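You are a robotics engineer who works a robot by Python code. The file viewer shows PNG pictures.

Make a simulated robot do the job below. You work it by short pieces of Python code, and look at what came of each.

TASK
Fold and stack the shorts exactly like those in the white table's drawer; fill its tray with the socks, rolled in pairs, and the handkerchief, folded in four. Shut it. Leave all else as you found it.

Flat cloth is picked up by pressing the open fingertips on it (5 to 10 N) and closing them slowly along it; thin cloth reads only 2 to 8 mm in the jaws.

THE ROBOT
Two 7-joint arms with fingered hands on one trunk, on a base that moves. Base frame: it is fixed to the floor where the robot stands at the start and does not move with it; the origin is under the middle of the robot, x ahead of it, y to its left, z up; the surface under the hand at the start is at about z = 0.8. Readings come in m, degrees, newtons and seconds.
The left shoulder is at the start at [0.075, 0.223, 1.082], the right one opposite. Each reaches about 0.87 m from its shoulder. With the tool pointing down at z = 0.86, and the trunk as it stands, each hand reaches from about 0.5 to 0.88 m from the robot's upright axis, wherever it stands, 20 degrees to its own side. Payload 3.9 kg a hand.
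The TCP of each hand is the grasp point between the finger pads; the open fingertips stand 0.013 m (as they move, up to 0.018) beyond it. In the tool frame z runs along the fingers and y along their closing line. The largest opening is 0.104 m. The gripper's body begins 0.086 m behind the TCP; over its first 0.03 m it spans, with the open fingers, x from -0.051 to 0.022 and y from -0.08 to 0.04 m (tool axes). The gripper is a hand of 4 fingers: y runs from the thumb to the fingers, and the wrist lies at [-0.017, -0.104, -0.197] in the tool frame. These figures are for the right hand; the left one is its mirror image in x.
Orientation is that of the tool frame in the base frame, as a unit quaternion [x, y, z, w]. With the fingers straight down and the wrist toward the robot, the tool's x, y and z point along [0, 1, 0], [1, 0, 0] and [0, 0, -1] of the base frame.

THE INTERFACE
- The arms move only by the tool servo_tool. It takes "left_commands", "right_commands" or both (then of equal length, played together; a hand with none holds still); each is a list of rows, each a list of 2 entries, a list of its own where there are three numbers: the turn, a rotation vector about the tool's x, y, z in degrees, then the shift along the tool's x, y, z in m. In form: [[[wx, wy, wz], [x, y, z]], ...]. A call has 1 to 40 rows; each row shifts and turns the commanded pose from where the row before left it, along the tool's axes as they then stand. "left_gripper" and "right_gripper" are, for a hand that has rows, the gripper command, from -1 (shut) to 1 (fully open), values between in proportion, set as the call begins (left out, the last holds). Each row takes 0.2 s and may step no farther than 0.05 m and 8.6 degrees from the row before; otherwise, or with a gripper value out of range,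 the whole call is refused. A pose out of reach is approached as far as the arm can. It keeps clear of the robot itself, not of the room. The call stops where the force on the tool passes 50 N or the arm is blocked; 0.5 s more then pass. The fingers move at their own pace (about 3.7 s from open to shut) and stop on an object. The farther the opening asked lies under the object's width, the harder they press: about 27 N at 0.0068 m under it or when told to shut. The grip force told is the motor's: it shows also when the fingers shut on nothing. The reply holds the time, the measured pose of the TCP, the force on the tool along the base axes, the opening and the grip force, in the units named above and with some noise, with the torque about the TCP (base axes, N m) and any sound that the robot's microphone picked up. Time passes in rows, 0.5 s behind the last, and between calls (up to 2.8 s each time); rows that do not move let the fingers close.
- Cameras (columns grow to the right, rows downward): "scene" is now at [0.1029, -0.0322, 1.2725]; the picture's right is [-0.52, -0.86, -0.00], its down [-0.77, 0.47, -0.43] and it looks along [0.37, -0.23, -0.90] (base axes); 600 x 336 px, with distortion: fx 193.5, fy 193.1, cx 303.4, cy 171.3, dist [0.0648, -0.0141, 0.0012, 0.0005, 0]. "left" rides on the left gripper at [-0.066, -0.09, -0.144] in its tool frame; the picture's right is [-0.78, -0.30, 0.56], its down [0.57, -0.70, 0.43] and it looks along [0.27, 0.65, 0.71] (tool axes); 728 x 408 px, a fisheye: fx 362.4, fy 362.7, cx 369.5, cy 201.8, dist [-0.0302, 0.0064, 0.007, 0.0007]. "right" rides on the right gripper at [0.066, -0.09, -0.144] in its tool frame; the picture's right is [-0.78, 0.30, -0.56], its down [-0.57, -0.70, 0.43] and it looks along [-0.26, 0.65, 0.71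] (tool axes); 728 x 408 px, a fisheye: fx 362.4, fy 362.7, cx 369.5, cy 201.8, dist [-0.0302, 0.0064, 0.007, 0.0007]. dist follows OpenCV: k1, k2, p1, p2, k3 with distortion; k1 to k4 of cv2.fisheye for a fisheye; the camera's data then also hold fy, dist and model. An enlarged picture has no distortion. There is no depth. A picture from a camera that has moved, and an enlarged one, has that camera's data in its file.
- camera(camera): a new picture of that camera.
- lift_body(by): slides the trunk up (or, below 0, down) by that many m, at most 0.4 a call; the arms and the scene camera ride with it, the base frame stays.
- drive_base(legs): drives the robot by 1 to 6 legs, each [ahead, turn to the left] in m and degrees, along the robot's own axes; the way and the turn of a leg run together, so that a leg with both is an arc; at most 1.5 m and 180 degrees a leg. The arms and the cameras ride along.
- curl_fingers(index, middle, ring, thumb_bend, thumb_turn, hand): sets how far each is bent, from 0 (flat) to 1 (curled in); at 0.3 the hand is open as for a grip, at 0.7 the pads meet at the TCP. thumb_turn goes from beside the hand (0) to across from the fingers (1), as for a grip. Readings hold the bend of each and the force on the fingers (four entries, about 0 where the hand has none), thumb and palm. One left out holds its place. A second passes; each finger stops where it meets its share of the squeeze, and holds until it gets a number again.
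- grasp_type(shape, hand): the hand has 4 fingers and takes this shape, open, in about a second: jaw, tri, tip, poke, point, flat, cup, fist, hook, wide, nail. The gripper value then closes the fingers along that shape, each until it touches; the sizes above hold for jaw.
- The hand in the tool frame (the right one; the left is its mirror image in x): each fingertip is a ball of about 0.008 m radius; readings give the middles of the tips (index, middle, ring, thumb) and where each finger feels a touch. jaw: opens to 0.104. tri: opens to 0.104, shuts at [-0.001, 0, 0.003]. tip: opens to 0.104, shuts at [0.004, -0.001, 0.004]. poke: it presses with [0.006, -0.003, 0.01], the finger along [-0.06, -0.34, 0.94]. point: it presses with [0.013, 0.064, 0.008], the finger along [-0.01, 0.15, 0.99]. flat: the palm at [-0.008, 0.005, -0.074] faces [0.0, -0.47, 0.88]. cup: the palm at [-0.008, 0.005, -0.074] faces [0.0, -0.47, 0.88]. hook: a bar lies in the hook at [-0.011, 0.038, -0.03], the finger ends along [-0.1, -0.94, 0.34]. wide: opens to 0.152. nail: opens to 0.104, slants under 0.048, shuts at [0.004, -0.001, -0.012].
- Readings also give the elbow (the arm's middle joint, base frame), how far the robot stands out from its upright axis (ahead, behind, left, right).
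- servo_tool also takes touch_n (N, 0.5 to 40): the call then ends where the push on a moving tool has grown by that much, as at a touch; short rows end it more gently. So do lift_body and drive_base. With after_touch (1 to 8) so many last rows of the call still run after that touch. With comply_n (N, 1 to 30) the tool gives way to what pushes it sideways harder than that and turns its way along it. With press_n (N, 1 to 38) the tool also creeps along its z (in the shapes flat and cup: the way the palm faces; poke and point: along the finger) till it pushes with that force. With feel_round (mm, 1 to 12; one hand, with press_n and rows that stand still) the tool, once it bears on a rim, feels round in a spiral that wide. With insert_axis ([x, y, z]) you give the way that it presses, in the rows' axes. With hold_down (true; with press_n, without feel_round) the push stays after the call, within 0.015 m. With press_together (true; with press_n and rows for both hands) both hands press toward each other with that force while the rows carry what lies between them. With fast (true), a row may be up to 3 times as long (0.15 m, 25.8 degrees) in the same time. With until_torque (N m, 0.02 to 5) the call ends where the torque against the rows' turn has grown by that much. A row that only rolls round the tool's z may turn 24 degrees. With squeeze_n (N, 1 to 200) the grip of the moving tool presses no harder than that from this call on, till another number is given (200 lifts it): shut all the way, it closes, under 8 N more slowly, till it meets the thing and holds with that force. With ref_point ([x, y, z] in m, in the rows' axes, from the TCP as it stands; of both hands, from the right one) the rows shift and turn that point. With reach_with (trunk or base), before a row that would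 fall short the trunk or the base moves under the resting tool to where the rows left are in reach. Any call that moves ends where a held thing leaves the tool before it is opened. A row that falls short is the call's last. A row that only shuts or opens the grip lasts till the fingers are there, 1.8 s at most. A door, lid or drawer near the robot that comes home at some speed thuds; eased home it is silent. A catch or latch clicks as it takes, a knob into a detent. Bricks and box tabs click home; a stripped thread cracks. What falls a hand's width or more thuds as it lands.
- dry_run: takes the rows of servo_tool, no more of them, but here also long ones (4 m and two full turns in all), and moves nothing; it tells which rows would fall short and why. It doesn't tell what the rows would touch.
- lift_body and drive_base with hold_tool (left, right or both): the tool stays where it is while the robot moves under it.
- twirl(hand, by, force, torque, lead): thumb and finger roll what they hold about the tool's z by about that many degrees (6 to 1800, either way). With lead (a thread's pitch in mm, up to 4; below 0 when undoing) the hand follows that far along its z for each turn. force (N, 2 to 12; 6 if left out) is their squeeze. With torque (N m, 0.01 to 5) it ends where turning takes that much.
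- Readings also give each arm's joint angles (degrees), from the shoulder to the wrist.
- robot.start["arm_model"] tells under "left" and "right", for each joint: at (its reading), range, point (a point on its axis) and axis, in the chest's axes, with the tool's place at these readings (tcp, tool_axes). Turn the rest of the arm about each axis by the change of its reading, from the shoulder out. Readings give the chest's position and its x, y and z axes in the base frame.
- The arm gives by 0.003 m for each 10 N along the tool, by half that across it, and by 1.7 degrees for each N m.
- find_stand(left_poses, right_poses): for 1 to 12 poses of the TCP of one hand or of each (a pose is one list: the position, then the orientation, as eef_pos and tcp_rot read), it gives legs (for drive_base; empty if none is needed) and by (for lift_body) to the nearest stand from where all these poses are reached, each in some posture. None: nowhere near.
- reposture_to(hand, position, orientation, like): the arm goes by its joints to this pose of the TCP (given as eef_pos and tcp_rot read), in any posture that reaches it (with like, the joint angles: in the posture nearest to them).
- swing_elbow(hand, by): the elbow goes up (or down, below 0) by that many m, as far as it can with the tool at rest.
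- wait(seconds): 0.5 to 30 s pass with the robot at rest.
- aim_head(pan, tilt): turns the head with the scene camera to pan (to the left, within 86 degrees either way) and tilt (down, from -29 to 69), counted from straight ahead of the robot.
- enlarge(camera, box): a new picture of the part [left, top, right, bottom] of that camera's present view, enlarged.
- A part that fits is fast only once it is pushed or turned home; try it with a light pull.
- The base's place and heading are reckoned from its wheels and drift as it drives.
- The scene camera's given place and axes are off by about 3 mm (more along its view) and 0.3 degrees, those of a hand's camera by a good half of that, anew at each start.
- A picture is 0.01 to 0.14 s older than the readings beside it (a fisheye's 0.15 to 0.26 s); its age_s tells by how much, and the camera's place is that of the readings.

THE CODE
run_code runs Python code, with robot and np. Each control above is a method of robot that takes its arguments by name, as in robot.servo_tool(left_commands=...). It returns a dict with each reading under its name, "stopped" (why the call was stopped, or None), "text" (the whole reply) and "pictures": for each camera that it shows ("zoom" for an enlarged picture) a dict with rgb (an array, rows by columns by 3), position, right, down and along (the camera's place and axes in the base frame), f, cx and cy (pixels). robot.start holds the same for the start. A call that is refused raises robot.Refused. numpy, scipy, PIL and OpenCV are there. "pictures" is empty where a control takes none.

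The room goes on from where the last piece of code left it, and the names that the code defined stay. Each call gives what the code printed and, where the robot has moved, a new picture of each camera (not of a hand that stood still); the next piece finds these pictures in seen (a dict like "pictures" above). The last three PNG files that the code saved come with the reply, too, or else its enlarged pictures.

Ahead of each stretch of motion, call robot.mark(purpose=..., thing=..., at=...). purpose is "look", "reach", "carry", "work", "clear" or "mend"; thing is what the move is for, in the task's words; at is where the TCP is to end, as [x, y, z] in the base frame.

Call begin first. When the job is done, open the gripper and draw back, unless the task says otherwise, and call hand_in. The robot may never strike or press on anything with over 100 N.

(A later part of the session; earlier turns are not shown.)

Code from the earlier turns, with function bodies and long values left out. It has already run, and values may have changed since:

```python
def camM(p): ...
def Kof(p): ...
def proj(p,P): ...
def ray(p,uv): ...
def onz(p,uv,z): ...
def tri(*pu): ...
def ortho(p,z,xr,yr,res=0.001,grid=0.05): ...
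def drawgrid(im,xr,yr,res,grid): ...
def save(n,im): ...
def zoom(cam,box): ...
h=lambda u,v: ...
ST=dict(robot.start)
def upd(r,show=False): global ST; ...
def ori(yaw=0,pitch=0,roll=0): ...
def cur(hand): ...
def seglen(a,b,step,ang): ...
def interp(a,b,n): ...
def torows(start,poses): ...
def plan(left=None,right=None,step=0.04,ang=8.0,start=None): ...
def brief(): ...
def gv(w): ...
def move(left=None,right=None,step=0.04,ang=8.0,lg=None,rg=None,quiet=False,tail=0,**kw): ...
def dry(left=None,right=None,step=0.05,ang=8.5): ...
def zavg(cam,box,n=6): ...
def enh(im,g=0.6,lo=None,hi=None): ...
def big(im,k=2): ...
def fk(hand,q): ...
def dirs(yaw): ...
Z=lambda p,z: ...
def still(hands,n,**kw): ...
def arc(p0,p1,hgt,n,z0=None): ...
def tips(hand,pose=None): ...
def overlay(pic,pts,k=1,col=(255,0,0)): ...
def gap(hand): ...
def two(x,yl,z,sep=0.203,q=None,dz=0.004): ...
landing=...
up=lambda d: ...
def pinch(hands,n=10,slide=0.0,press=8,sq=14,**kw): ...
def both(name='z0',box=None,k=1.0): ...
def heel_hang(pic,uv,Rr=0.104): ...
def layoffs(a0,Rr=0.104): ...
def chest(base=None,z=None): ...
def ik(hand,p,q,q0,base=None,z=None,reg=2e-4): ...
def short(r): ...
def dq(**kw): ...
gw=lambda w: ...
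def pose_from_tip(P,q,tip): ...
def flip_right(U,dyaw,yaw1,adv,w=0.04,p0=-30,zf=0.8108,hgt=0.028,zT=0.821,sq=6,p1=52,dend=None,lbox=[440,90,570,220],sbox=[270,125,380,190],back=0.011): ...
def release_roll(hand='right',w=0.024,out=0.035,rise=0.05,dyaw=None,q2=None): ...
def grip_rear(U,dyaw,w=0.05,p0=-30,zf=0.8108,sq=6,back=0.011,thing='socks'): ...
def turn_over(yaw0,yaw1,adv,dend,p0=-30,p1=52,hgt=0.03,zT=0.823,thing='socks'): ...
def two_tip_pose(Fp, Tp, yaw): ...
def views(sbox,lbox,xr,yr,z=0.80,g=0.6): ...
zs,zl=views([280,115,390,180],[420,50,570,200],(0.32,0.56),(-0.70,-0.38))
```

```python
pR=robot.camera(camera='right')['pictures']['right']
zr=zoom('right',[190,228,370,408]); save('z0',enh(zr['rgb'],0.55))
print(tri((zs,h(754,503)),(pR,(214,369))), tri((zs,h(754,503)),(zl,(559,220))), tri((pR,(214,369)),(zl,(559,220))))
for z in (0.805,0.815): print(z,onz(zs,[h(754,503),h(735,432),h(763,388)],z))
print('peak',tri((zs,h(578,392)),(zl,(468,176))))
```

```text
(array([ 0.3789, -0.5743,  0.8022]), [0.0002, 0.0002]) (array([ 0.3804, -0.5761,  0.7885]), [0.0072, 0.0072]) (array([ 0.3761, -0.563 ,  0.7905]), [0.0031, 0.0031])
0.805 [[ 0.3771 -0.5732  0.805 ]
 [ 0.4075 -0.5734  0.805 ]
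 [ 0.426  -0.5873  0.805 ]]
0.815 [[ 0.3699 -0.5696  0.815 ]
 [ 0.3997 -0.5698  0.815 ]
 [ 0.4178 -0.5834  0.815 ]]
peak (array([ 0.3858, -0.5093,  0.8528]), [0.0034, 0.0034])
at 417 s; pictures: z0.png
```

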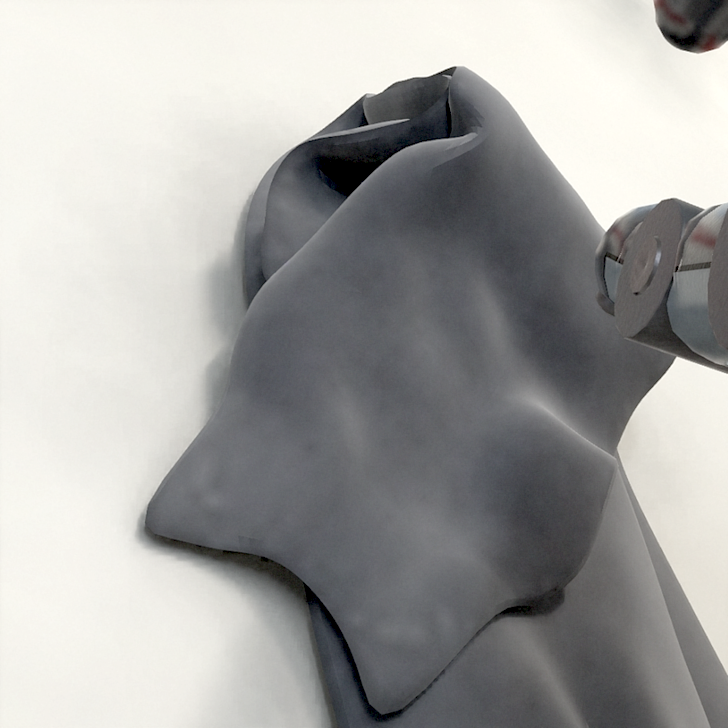

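```python
def thumb_pose(T,yaw,pitch,w=0.104):
    zt=np.interp(w,[0.0,0.06,0.104],[0.003,0.0034,0.001])
    return pose_from_tip(np.array(T),ori(yaw,pitch),[0,-(w+0.016)/2,zt])
A=[thumb_pose([0.402,-0.595,0.86],92,26),thumb_pose([0.399,-0.589,0.83],90,23),thumb_pose([0.399,-0.587,0.8138],90,22)]
B=[thumb_pose([0.400,-0.563,0.8165],90,14),thumb_pose([0.401,-0.549,0.8178],90,2)]
C=[thumb_pose([0.403,-0.486,0.8185],90,-5,0.04)]
t=dq(right=A+B+C); print(t)
if 'every row is in reach' in t:
    robot.mark(purpose='mend',thing='dark socks, loose toe',at=[float(x) for x in C[0][0]])
    move(right=A[:1],step=0.004,rg=1,quiet=True,squeeze_n=200); print(ST['right_gripper_width'])
    move(right=A[1:],step=[0.012,0.008],quiet=True); print(tips('right'))
    move(right=B,step=0.008,ang=4,quiet=True); print(tips('right'))
    i0=enh(zoom('scene',[285,125,365,180])['rgb'],0.6)
    move(right=C,step=0.0029,rg=gv(0.04),tail=1); print(tips('right'))
    save('z1',np.vstack([i0,enh(zoom('scene',[285,125,365,180])['rgb'],0.6)]))
    save('z0',np.hstack([enh(zoom('left',[420,50,570,200])['rgb'],0.6),enh(zoom('right',[220,150,460,390])['rgb'],0.55)]))
```

```text
every row is in reach
  >> ["right joints allow a turn about the tool's z of: [50.0, -130.0]"]
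0.1021
  >> ["right joints allow a turn about the tool's z of: [40.0, -130.0]"]
[[ 0.3874 -0.4801  0.8543]
 [ 0.4109 -0.475   0.8557]
 [ 0.434  -0.477   0.8598]
 [ 0.3988 -0.5875  0.8148]]
  >> ["right joints allow a turn about the tool's z of: [190.0, -140.0]"]
[[ 0.3892 -0.4341  0.8189]
 [ 0.4127 -0.4289  0.8184]
 [ 0.4358 -0.4293  0.8231]
 [ 0.4006 -0.5486  0.8192]]
  >> ["right joints allow a turn about the tool's z of: [180.0, -150.0]"]
left [ 0.4001 -0.08    0.9907] F [-0.5, -0.5, 0.4] w 0.0499 gf 0.1 elb [0.0022, 0.1061, 1.2468] q [36.9, 115.2, -42.8, 110.6, 165.1, -44.6, -71.4]
right [ 0.4037 -0.4584  0.8187] F [-0.6, 0.1, 0.0] w 0.0148 gf 0.3 elb [0.1611, -0.778, 1.0669] q [60.5, 49.1, -64.2, 100.5, 94.8, -61.9, -39.0]
t 424.8 base [-0.1256, -0.3737, -4.9] chest z 1.1296
[[ 0.3954 -0.4467  0.8143]
 [ 0.4143 -0.448   0.8138]
 [ 0.4337 -0.4527  0.8176]
 [ 0.404  -0.4788  0.8182]]
at 425 s; pictures: scene, right, z1.png, z0.png
```

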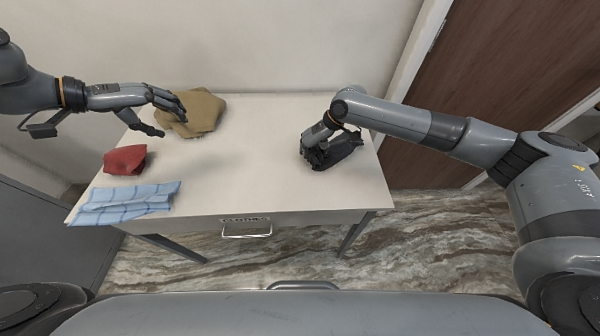

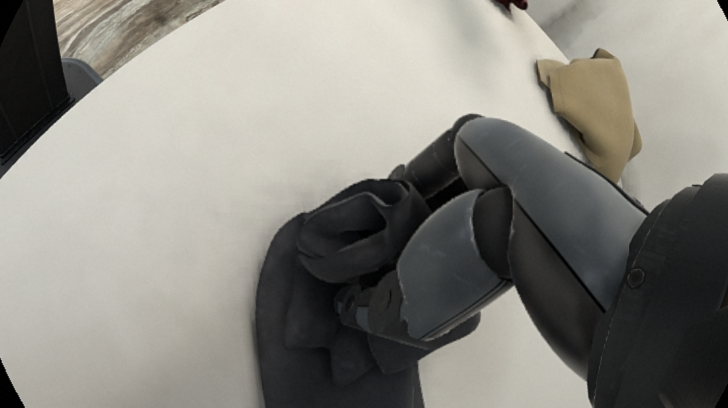

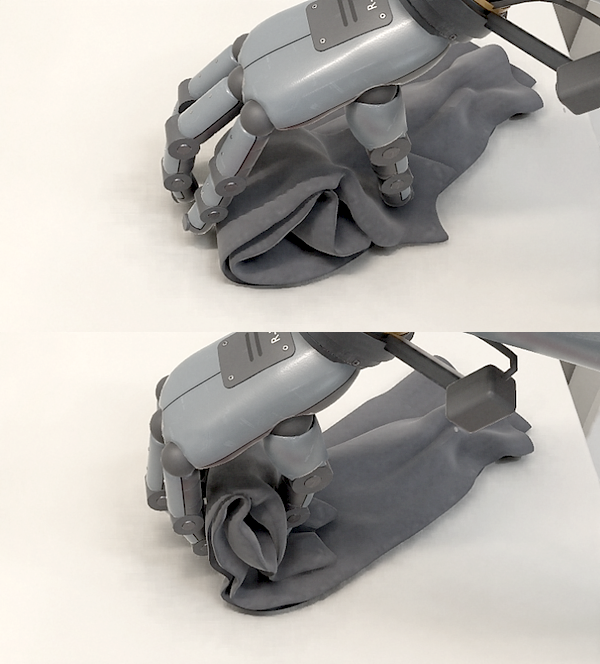

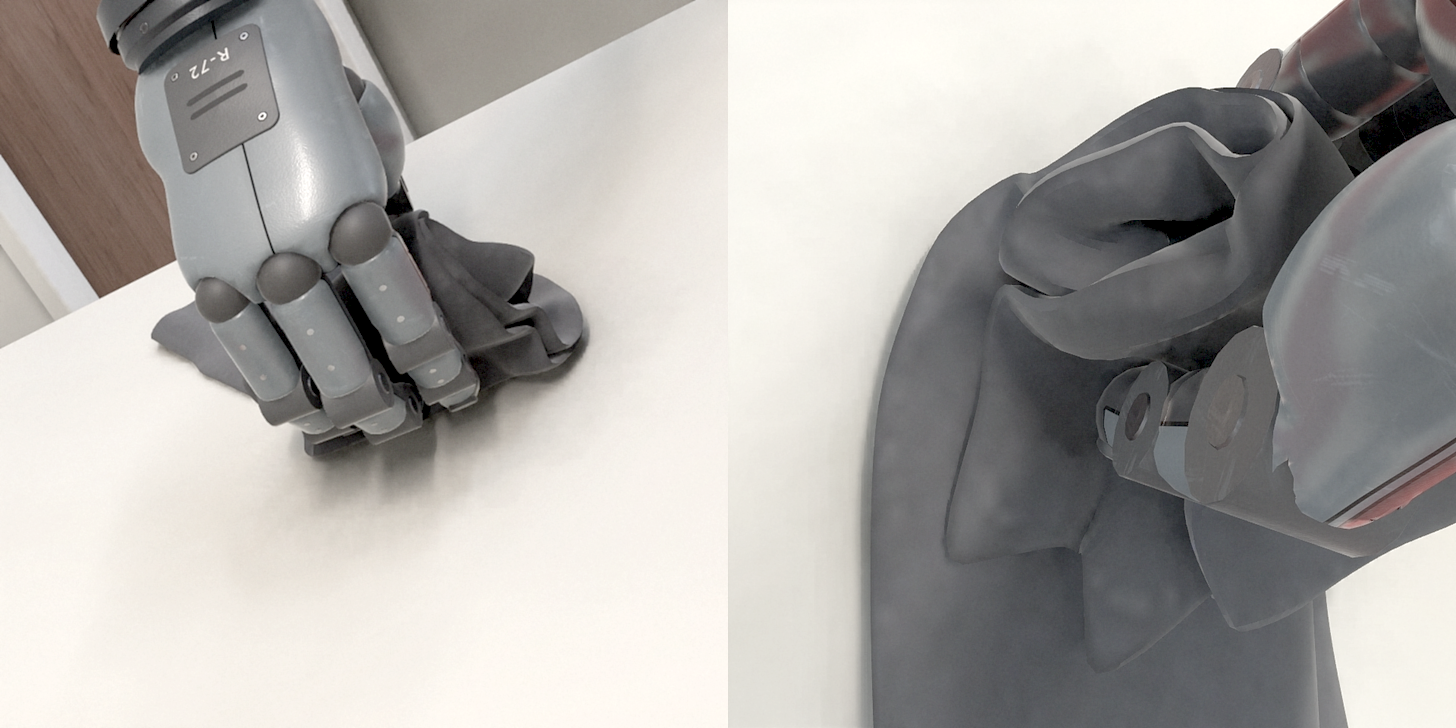

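```python
if turn_over(90,102,0.014,-80,p0=-5,p1=52,hgt=0.003,zT=0.822,thing='dark socks'):
    i0=enh(zoom('scene',[285,125,365,180])['rgb'],0.6)
    robot.mark(purpose='clear',thing='dark socks',at=[0.415,-0.54,0.90])
    p,q=cur('right'); dd=dirs(-78)[0]
    move(right=[(p+0.012*dd+up(0.005),q),(p+0.06*dd+up(0.008),ori(102,42)),(p+0.07*dd+up(0.06),ori(98,30))],step=[0.004,0.01,0.025],rg=gv(0.04))
    zs,zl=views([280,115,390,180],[420,50,570,200],(0.32,0.56),(-0.70,-0.38))
    save('z2',np.vstack([i0,enh(zoom('scene',[285,125,365,180])['rgb'],0.6)]))
```

```text
every row is in reach
  >> ["right joints allow a turn about the tool's z of: [90.0, -90.0]"]
left [ 0.4003 -0.0798  0.9905] F [-0.6, -0.3, 0.2] w 0.0499 gf 0.2 elb [0.0022, 0.1061, 1.2468] q [36.9, 115.3, -42.8, 110.6, 165.1, -44.6, -71.3]
right [ 0.4034 -0.4823  0.8397] F [-0.4, -0.2, -0.3] w 0.011 gf 0.1 elb [0.1329, -0.748, 0.9761] q [42.2, 35.7, -33.7, 61.7, 140.2, -88.7, -92.8]
t 427.9 base [-0.1256, -0.3737, -4.9] chest z 1.1294
  >> ["right joints allow a turn about the tool's z of: [70.0, -110.0]"]
left [ 0.4004 -0.0801  0.9906] F [-0.4, -0.2, 0.1] w 0.0499 gf 0.2 elb [0.0022, 0.1061, 1.2468] q [36.9, 115.3, -42.8, 110.6, 165.2, -44.6, -71.3]
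right [ 0.4178 -0.5513  0.899 ] F [-0.4, -0.1, -0.7] w 0.0043 gf 0.4 elb [0.1169, -0.8121, 1.0419] q [47.3, 53.9, -37.2, 80.4, 133.5, -80.5, -78.6]
t 431.1 base [-0.1256, -0.3737, -4.9] chest z 1.1289
at 431 s; pictures: scene, right, z0.png, z1.png, z2.png
```

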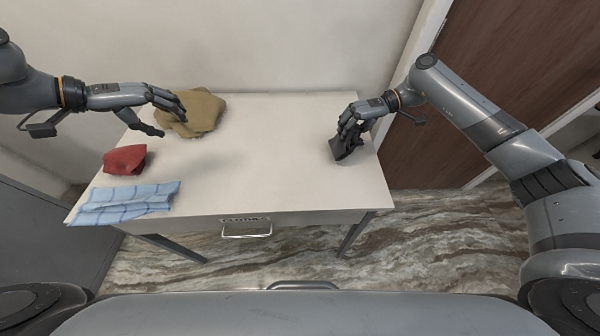

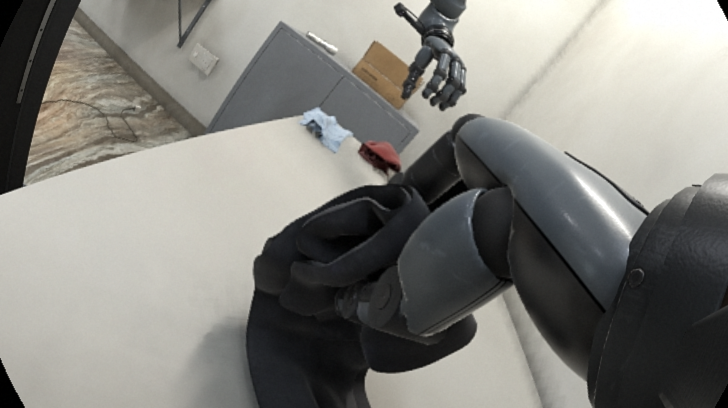

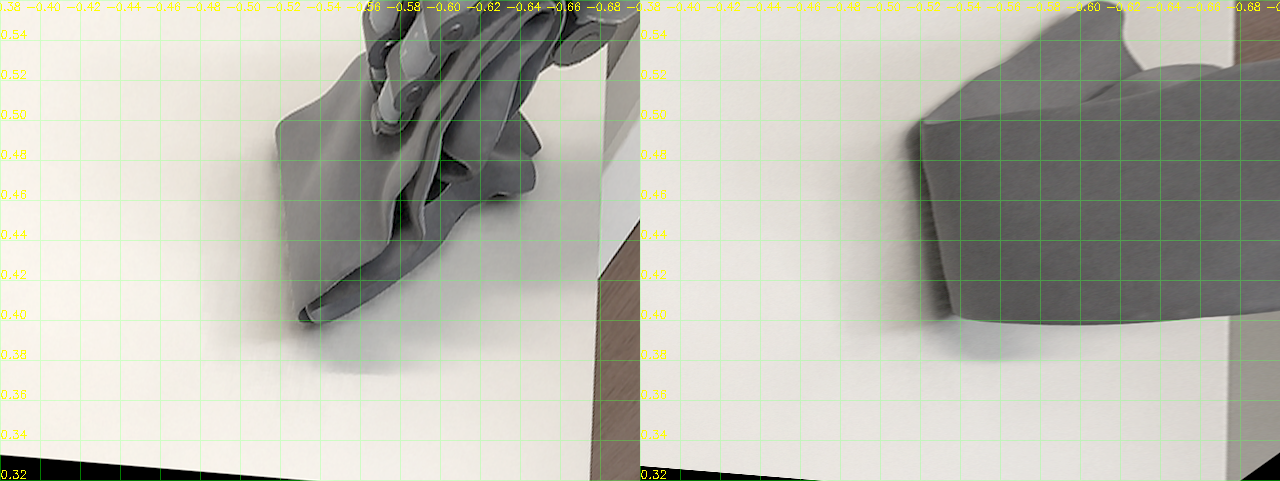

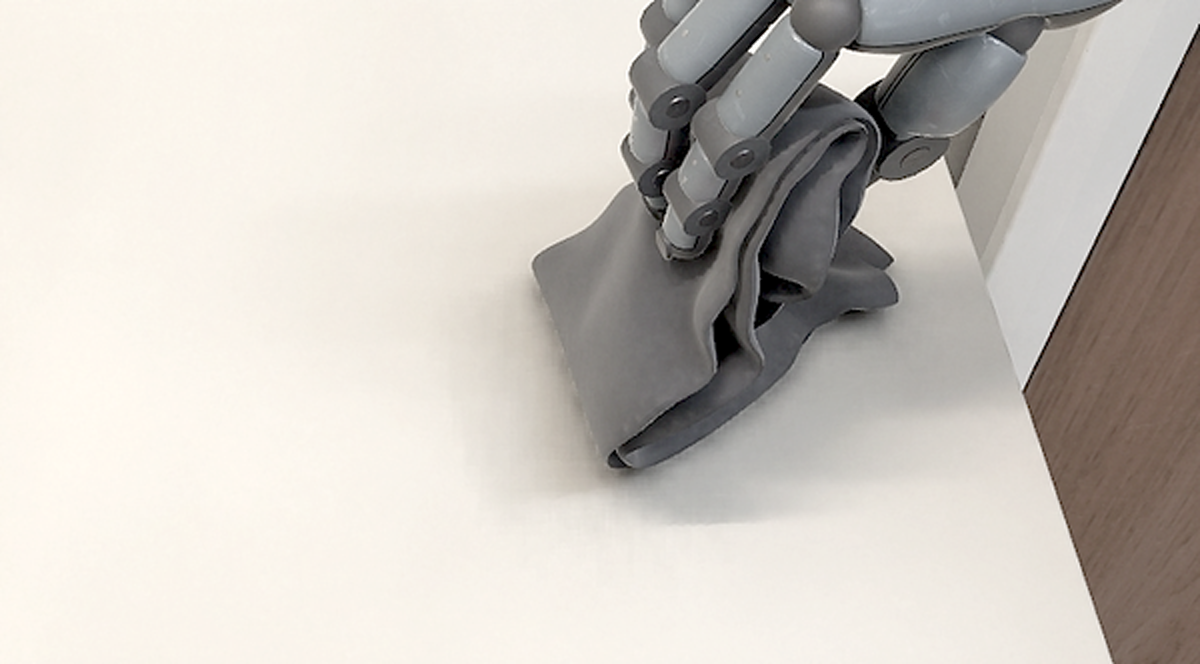

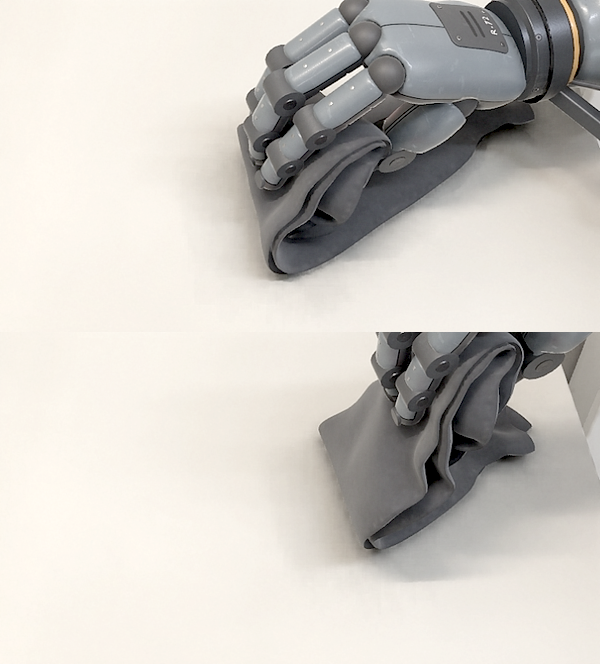

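```python
i0=enh(zoom('right',[220,150,478,408])['rgb'],0.5)
W=[(np.array([0.43,-0.46,0.885]),ori(95,35)),(np.array([0.44,-0.345,0.865]),ori(85,42)),(np.array([0.442,-0.365,0.858]),ori(88,50)),(np.array([0.444,-0.392,0.841]),ori(92,54))]
t=dq(right=W); print(t)
if 'every row is in reach' in t:
    robot.mark(purpose='mend',thing='dark socks',at=[0.444,-0.392,0.841])
    move(right=W,step=[0.025,0.025,0.012,0.012],rg=-1,squeeze_n=4)
    zs,zl=views([255,115,365,180],[400,70,560,230],(0.34,0.58),(-0.62,-0.30))
    save('z2',np.hstack([i0,enh(zoom('right',[220,150,478,408])['rgb'],0.5)]))
```

```text
every row is in reach
  >> ["right joints allow a turn about the tool's z of: [260.0, -100.0]"]
left [ 0.4004 -0.0799  0.9905] F [-0.7, -0.3, 0.3] w 0.0499 gf 0.1 elb [0.0022, 0.1059, 1.248] q [36.9, 115.2, -42.8, 110.6, 165.1, -44.5, -71.4]
right [ 0.4445 -0.3914  0.8409] F [-0.5, 0.0, -0.3] w 0.0023 gf 4.0 elb [0.1418, -0.71, 0.959] q [42.4, 27.3, -33.5, 63.4, 136.0, -71.7, -91.3]
t 434.5 base [-0.1256, -0.3737, -4.9] chest z 1.1299
at 434 s; pictures: scene, right, z0.png, z1.png, z2.png
```

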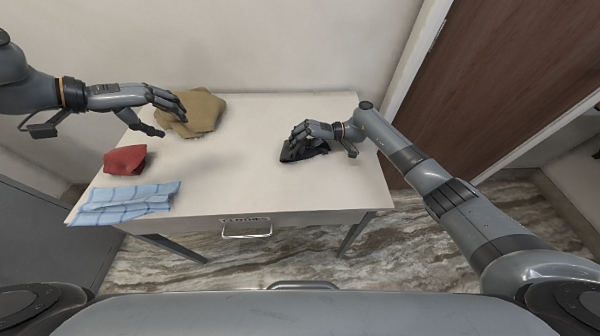

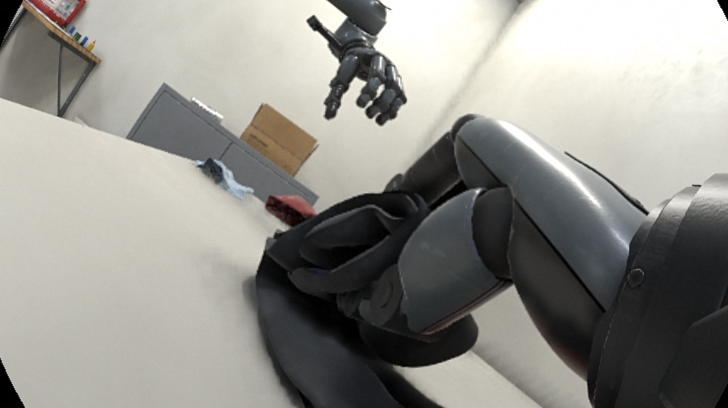

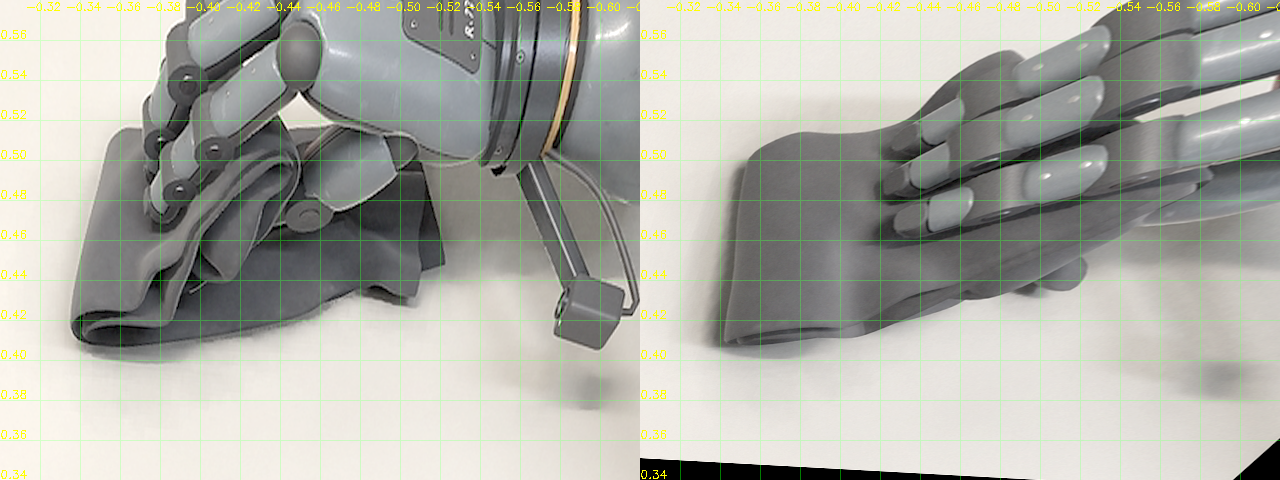

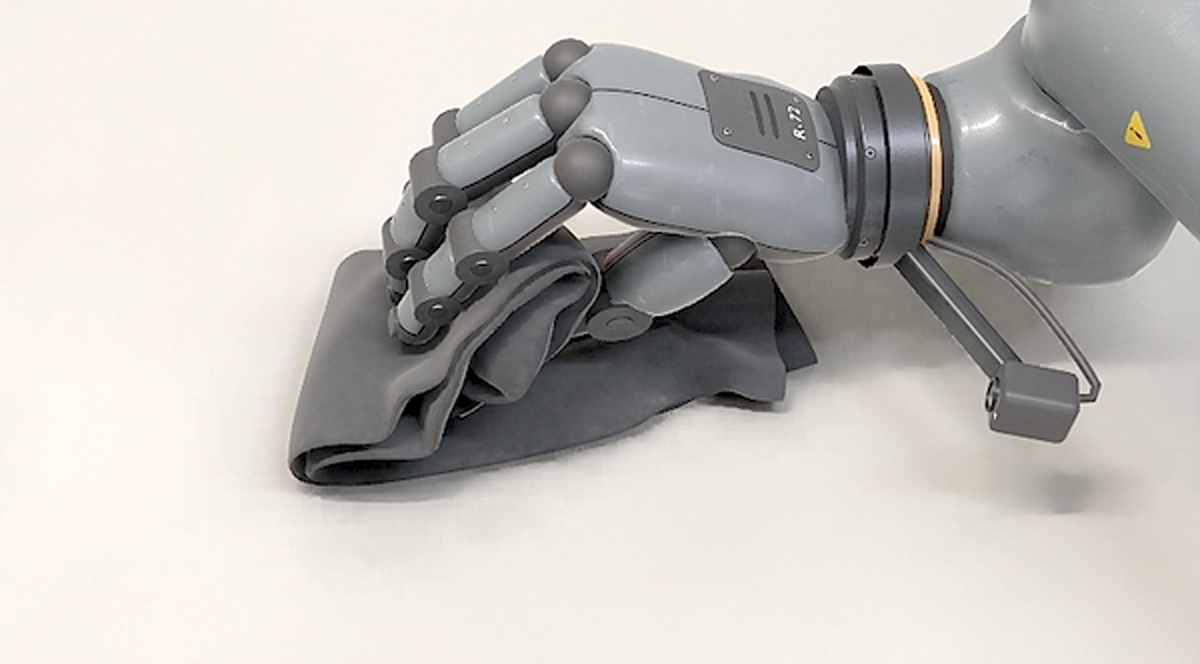

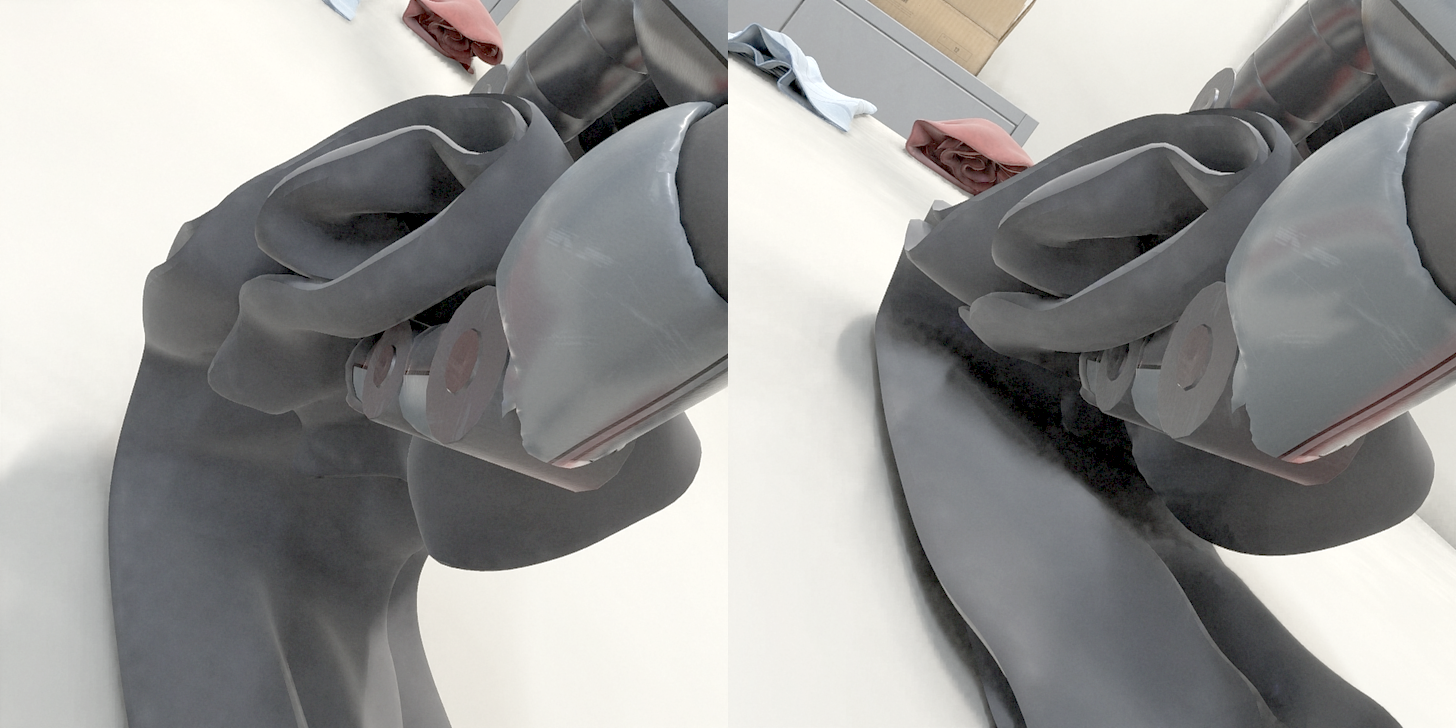

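```python
W=[(np.array([0.441,-0.355,0.862]),ori(88,48)),(np.array([0.436,-0.30,0.855]),ori(86,50)),(np.array([0.434,-0.278,0.841]),ori(86,55))]
t=dq(right=W); print(t)
if 'every row is in reach' in t:
    robot.mark(purpose='work',thing='dark socks',at=[0.434,-0.278,0.841])
    move(right=W,step=[0.018,0.018,0.012])
    zs,zl=views([230,115,340,180],[380,100,560,280],(0.34,0.58),(-0.54,-0.22))
```

```text
every row is in reach
  >> ["right joints allow a turn about the tool's z of: [70.0, -110.0]"]
left [ 0.4002 -0.0798  0.9906] F [-0.6, -0.6, 0.3] w 0.0499 gf 0.1 elb [0.0021, 0.1062, 1.2469] q [36.9, 115.3, -42.8, 110.6, 165.2, -44.6, -71.3]
right [ 0.4328 -0.2785  0.8405] F [-0.2, -0.4, 0.1] w 0.0023 gf 3.7 elb [0.1379, -0.676, 0.9359] q [40.4, 20.1, -38.8, 72.6, 130.6, -52.2, -87.8]
t 436.9 base [-0.1256, -0.3737, -4.9] chest z 1.1289
at 437 s; pictures: scene, right, z0.png, z1.png, z2.png
```

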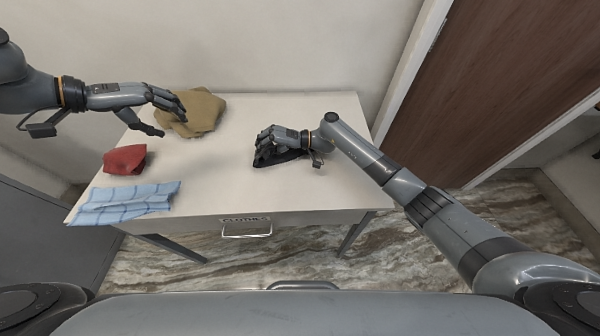

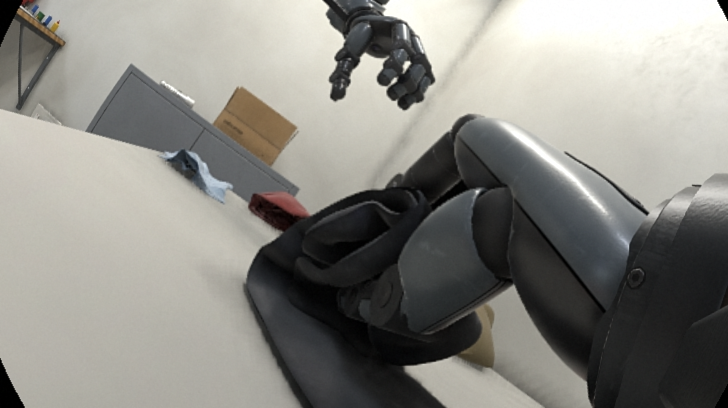

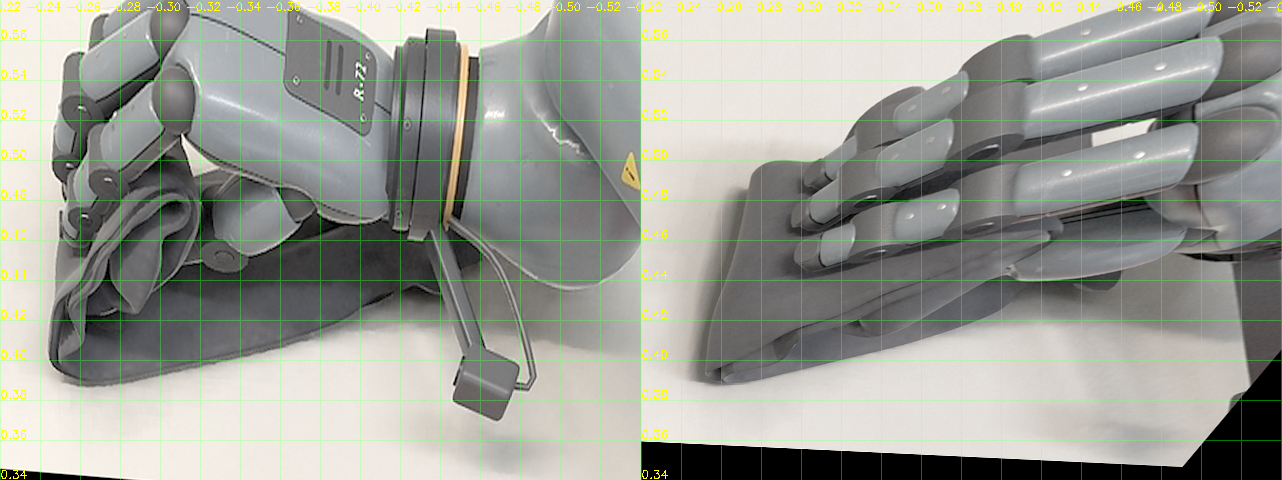

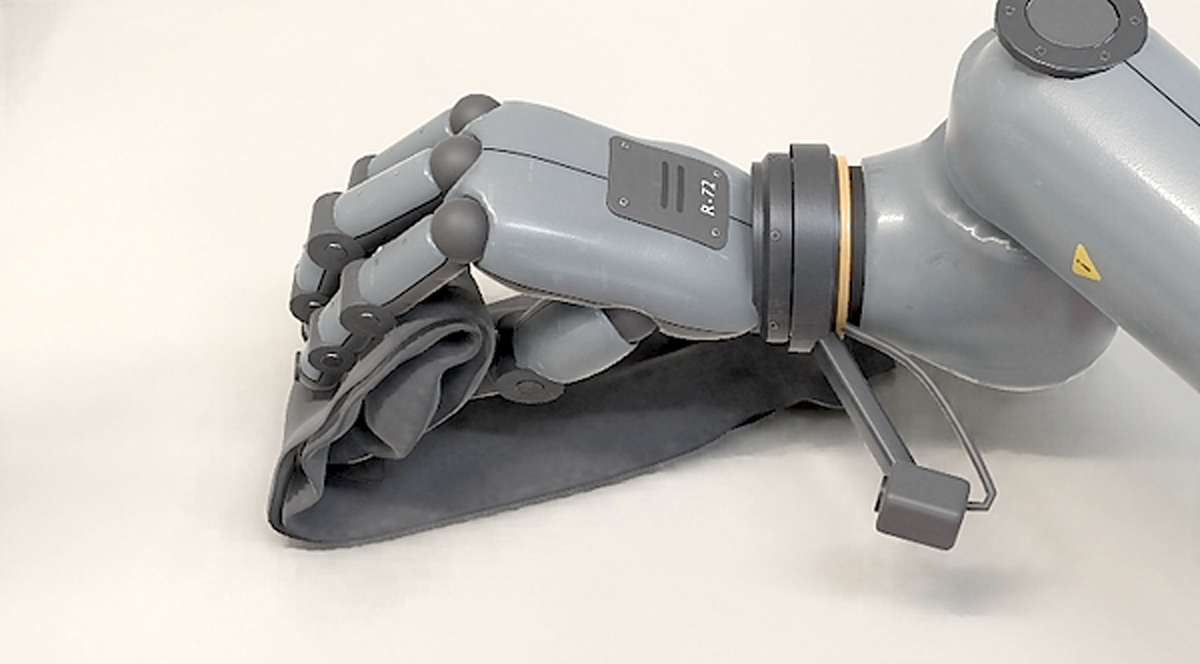

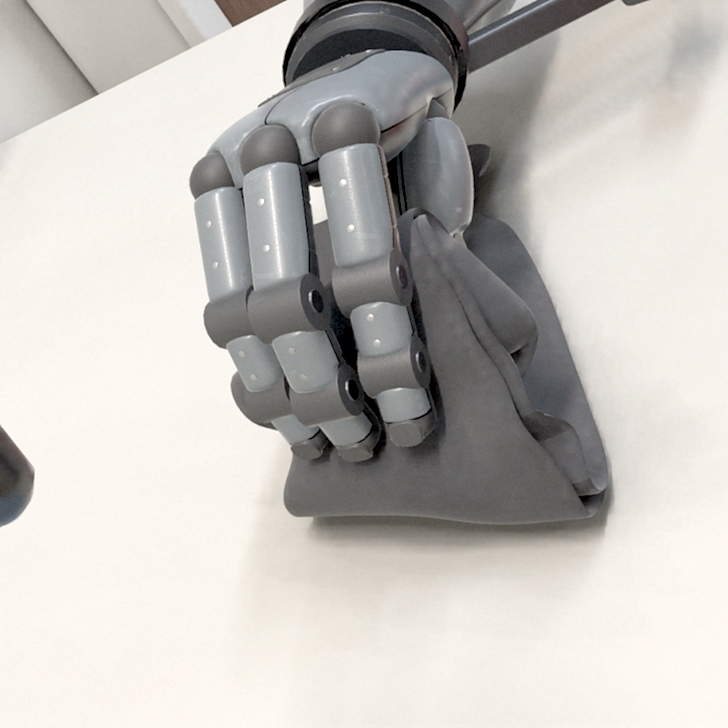

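```python
robot.mark(purpose='clear',thing='dark socks',at=[0.44,-0.35,0.90])
p,q=cur('right'); dd=dirs(-84)[0]; ty=q.apply([0,1,0])
move(right=[(p+0.008*ty+0.004*dd-up(0.002),q)],step=0.002,rg=gv(0.036),squeeze_n=200,tail=1,quiet=True); print(tips('right'),ST['right_gripper_width'])
p,q=cur('right')
move(right=[(p+0.055*dd+up(0.002),ori(88,50)),(p+0.07*dd+up(0.06),ori(88,30))],step=[0.012,0.025])
zs,zl=views([230,115,340,180],[380,100,560,280],(0.34,0.58),(-0.54,-0.22))
```

```text
>> ["right joints allow a turn about the tool's z of: [70.0, -120.0]"]
[[ 0.4258 -0.258   0.8633]
 [ 0.4463 -0.2607  0.8636]
 [ 0.4668 -0.2653  0.8658]
 [ 0.4331 -0.2909  0.822 ]] 0.0351
  >> ["right joints allow a turn about the tool's z of: [20.0, -130.0]"]
left [ 0.4    -0.0797  0.9905] F [-0.5, -0.4, 0.2] w 0.0499 gf 0.0 elb [0.0021, 0.1062, 1.2469] q [36.9, 115.2, -42.8, 110.6, 165.2, -44.6, -71.3]
right [ 0.441  -0.3471  0.9051] F [-0.5, -0.2, 0.0] w 0.0354 gf 0.0 elb [0.1709, -0.749, 1.038] q [57.0, 40.4, -51.2, 90.2, 119.2, -49.6, -56.7]
t 439.9 base [-0.1256, -0.3737, -4.9] chest z 1.1293
at 440 s; pictures: scene, right, z0.png, z1.png, z2.png
```

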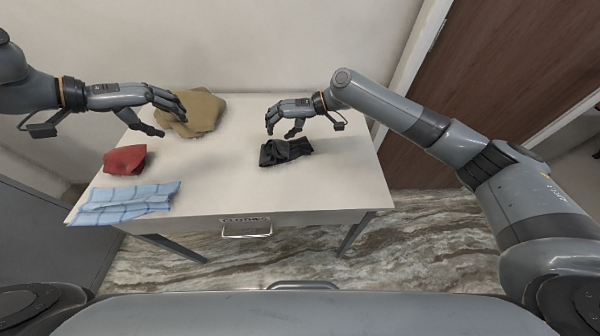

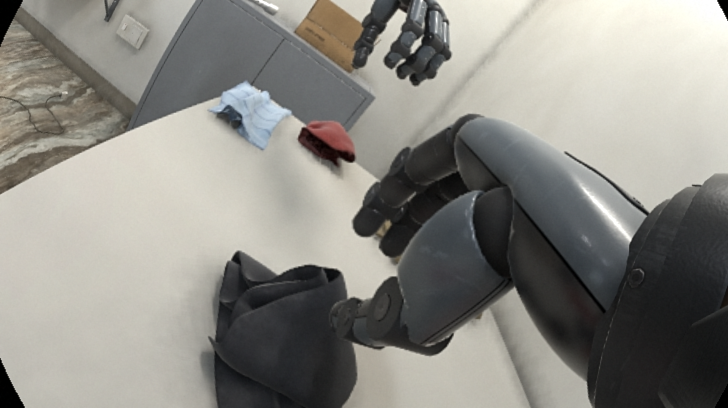

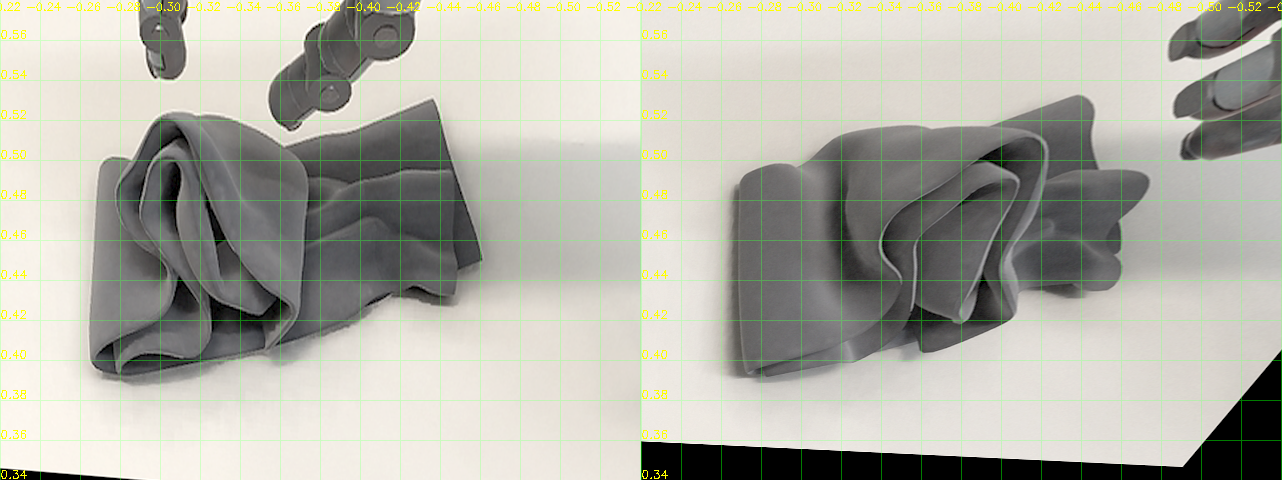

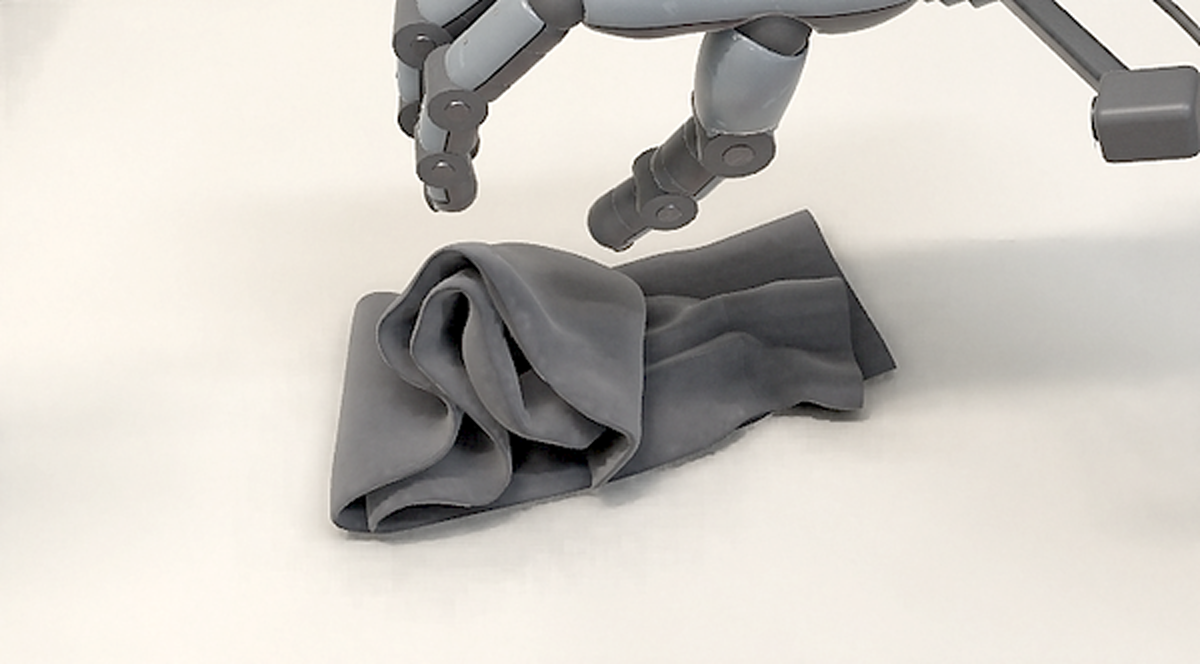

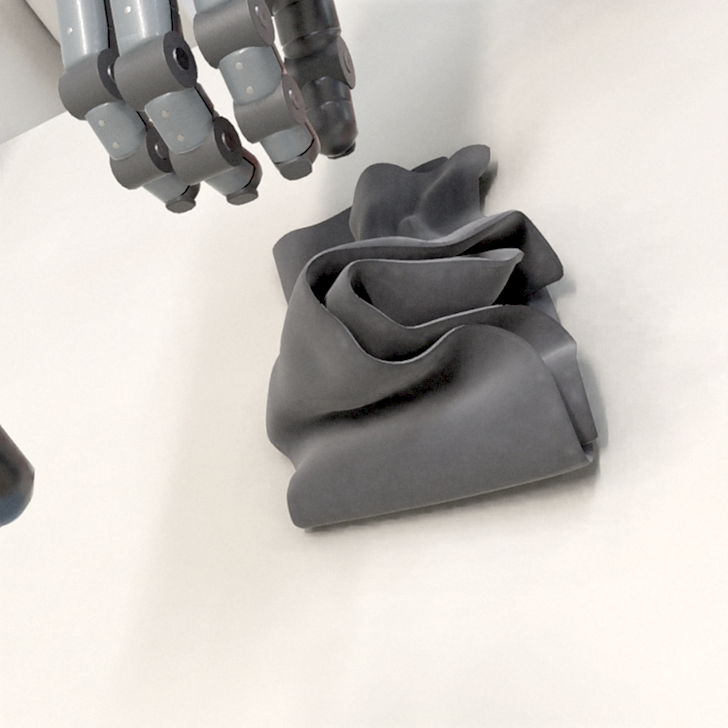

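```python
qC=ori(100,-0.5); Pc=np.array([0.463,-0.413,0.8])
pl,ql=cur('left')
WR=[(Z(Pc,0.86),qC)]
WL=[(np.array([0.36,0.06,1.0]),ori(-55,25))]
Wup=[(Z(Pc,0.817),qC),(np.array([0.463,-0.36,0.95]),ori(100,25)),(np.array([0.46,-0.27,1.12]),ori(100,55)),(np.array([0.45,-0.2,1.25]),ori(100,65))]
print(dq(right=WR+Wup)); print(dq(left=WL))
robot.mark(purpose='mend',thing='dark socks, cuffs',at=[0.463,-0.413,0.817])
move(right=WR,left=WL,step=0.03,rg=gv(0.04))
im,zz=landing('right',z=0.808,box=[200,150,458,408]); save('z0',enh(im,0.55))
```

```text
every row is in reach
every row is in reach
  >> ["left joints allow a turn about the tool's z of: [30.0, -70.0]", "right joints allow a turn about the tool's z of: [230.0, -50.0]"]
left [0.3604 0.0591 1.0006] F [-0.7, -0.3, 0.4] w 0.0499 gf 0.0 elb [-0.051, 0.1152, 1.219] q [98.0, 124.3, -107.7, 96.7, 165.2, -62.8, -82.4]
right [ 0.4632 -0.4134  0.8594] F [-0.3, 0.1, -0.1] w 0.0377 gf 0.0 elb [0.2078, -0.709, 1.0889] q [71.5, 35.9, -63.8, 76.8, 108.8, -69.4, -57.9]
t 442.3 base [-0.1256, -0.3737, -4.9] chest z 1.1294
at 442 s; pictures: scene, right, left, z0.png
```

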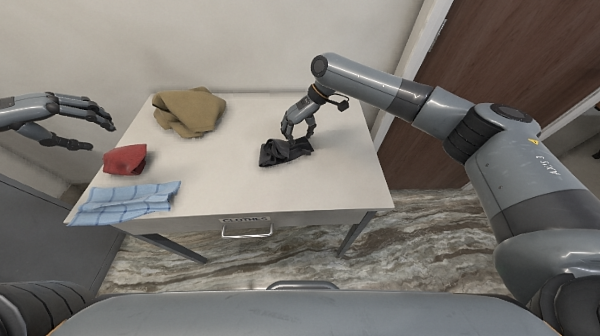

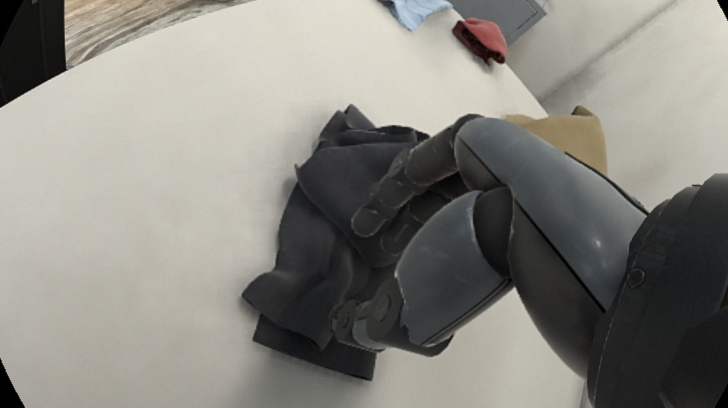

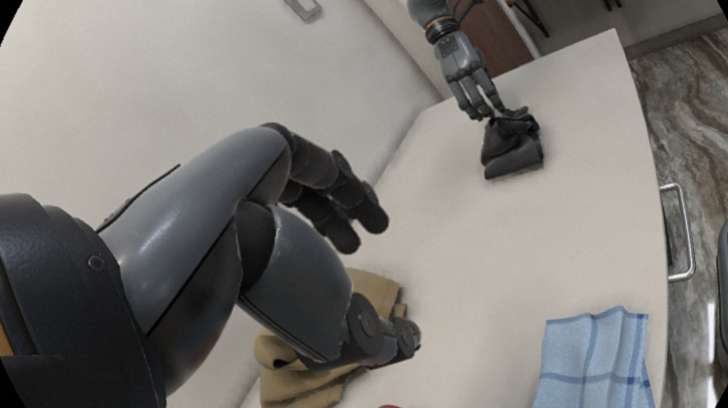

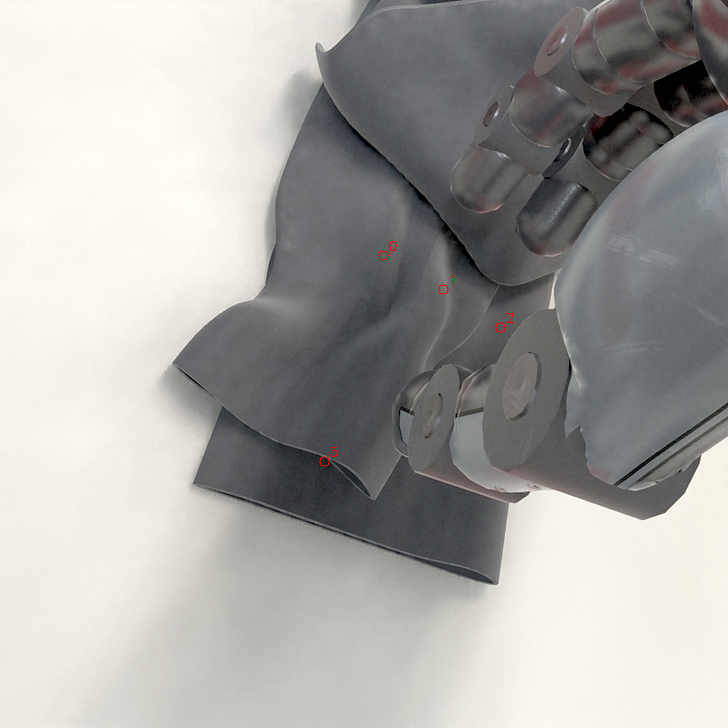

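```python
Pc=Pc+0.005*dirs(100)[0]
move(right=[(Z(Pc,0.83),qC),(Z(Pc,0.8185),qC)],step=[0.02,0.008],quiet=True)
still(['right'],4,press_n=7)
pinch(['right'],n=8,press=7,sq=14)
Wup=[(Z(Pc,0.85),qC),(np.array([0.463,-0.36,0.97]),ori(100,25)),(np.array([0.46,-0.27,1.12]),ori(100,55)),(np.array([0.45,-0.24,1.25]),ori(100,65))]
if min(gap('right'))>0.016:
    move(right=Wup,step=[0.02,0.035,0.035,0.03],tail=3); print(gap('right'))
    zs=zoom('scene',[150,0,400,220]); save('z1',enh(zs['rgb'],0.6))
    zl=zoom('left',[330,0,620,290]); save('z2',enh(zl['rgb'],0.6))
```

```text
>> ["right joints allow a turn about the tool's z of: [220.0, -40.0]"]
  >> ['left_mean force: [-0.74, -0.39, 0.5]', 'right_mean force: [-0.42, -0.52, 3.29]']
left [0.3594 0.0599 1.0006] F [-0.7, -0.4, 0.5] w 0.0499 gf 0.2 elb [-0.0511, 0.1148, 1.2191] q [97.9, 124.3, -107.6, 96.7, 165.1, -62.8, -82.4]
right [ 0.4624 -0.407   0.8164] F [-1.3, -0.4, 7.8] w 0.0 gf 13.9 elb [0.2069, -0.6979, 1.0681] q [68.5, 32.6, -65.2, 73.8, 105.8, -66.8, -59.5]
t 448.5 base [-0.1256, -0.3737, -4.9] chest z 1.1293
gap [array([0.0196, 0.0203])]
  >> ['left_mean force: [-0.67, -0.52, 0.34]', 'right_mean force: [-0.22, -0.32, -0.29]', "right joints allow a turn about the tool's z of: [190.0, -30.0]"]
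left [0.3602 0.0596 1.0004] F [-0.6, -0.3, 0.3] w 0.0499 gf 0.1 elb [-0.0509, 0.115, 1.2199] q [98.0, 124.3, -107.7, 96.7, 165.2, -62.7, -82.5]
right [ 0.4513 -0.2419  1.2463] F [-0.3, -0.3, -0.6] w 0.0 gf 13.6 elb [0.2309, -0.6321, 1.1059] q [76.8, 19.0, -24.4, 65.2, 138.0, -60.8, -57.0]
t 452.4 base [-0.1256, -0.3737, -4.9] chest z 1.1296
[0.0174 0.0183]
at 453 s; pictures: scene, right, z1.png, z2.png
```

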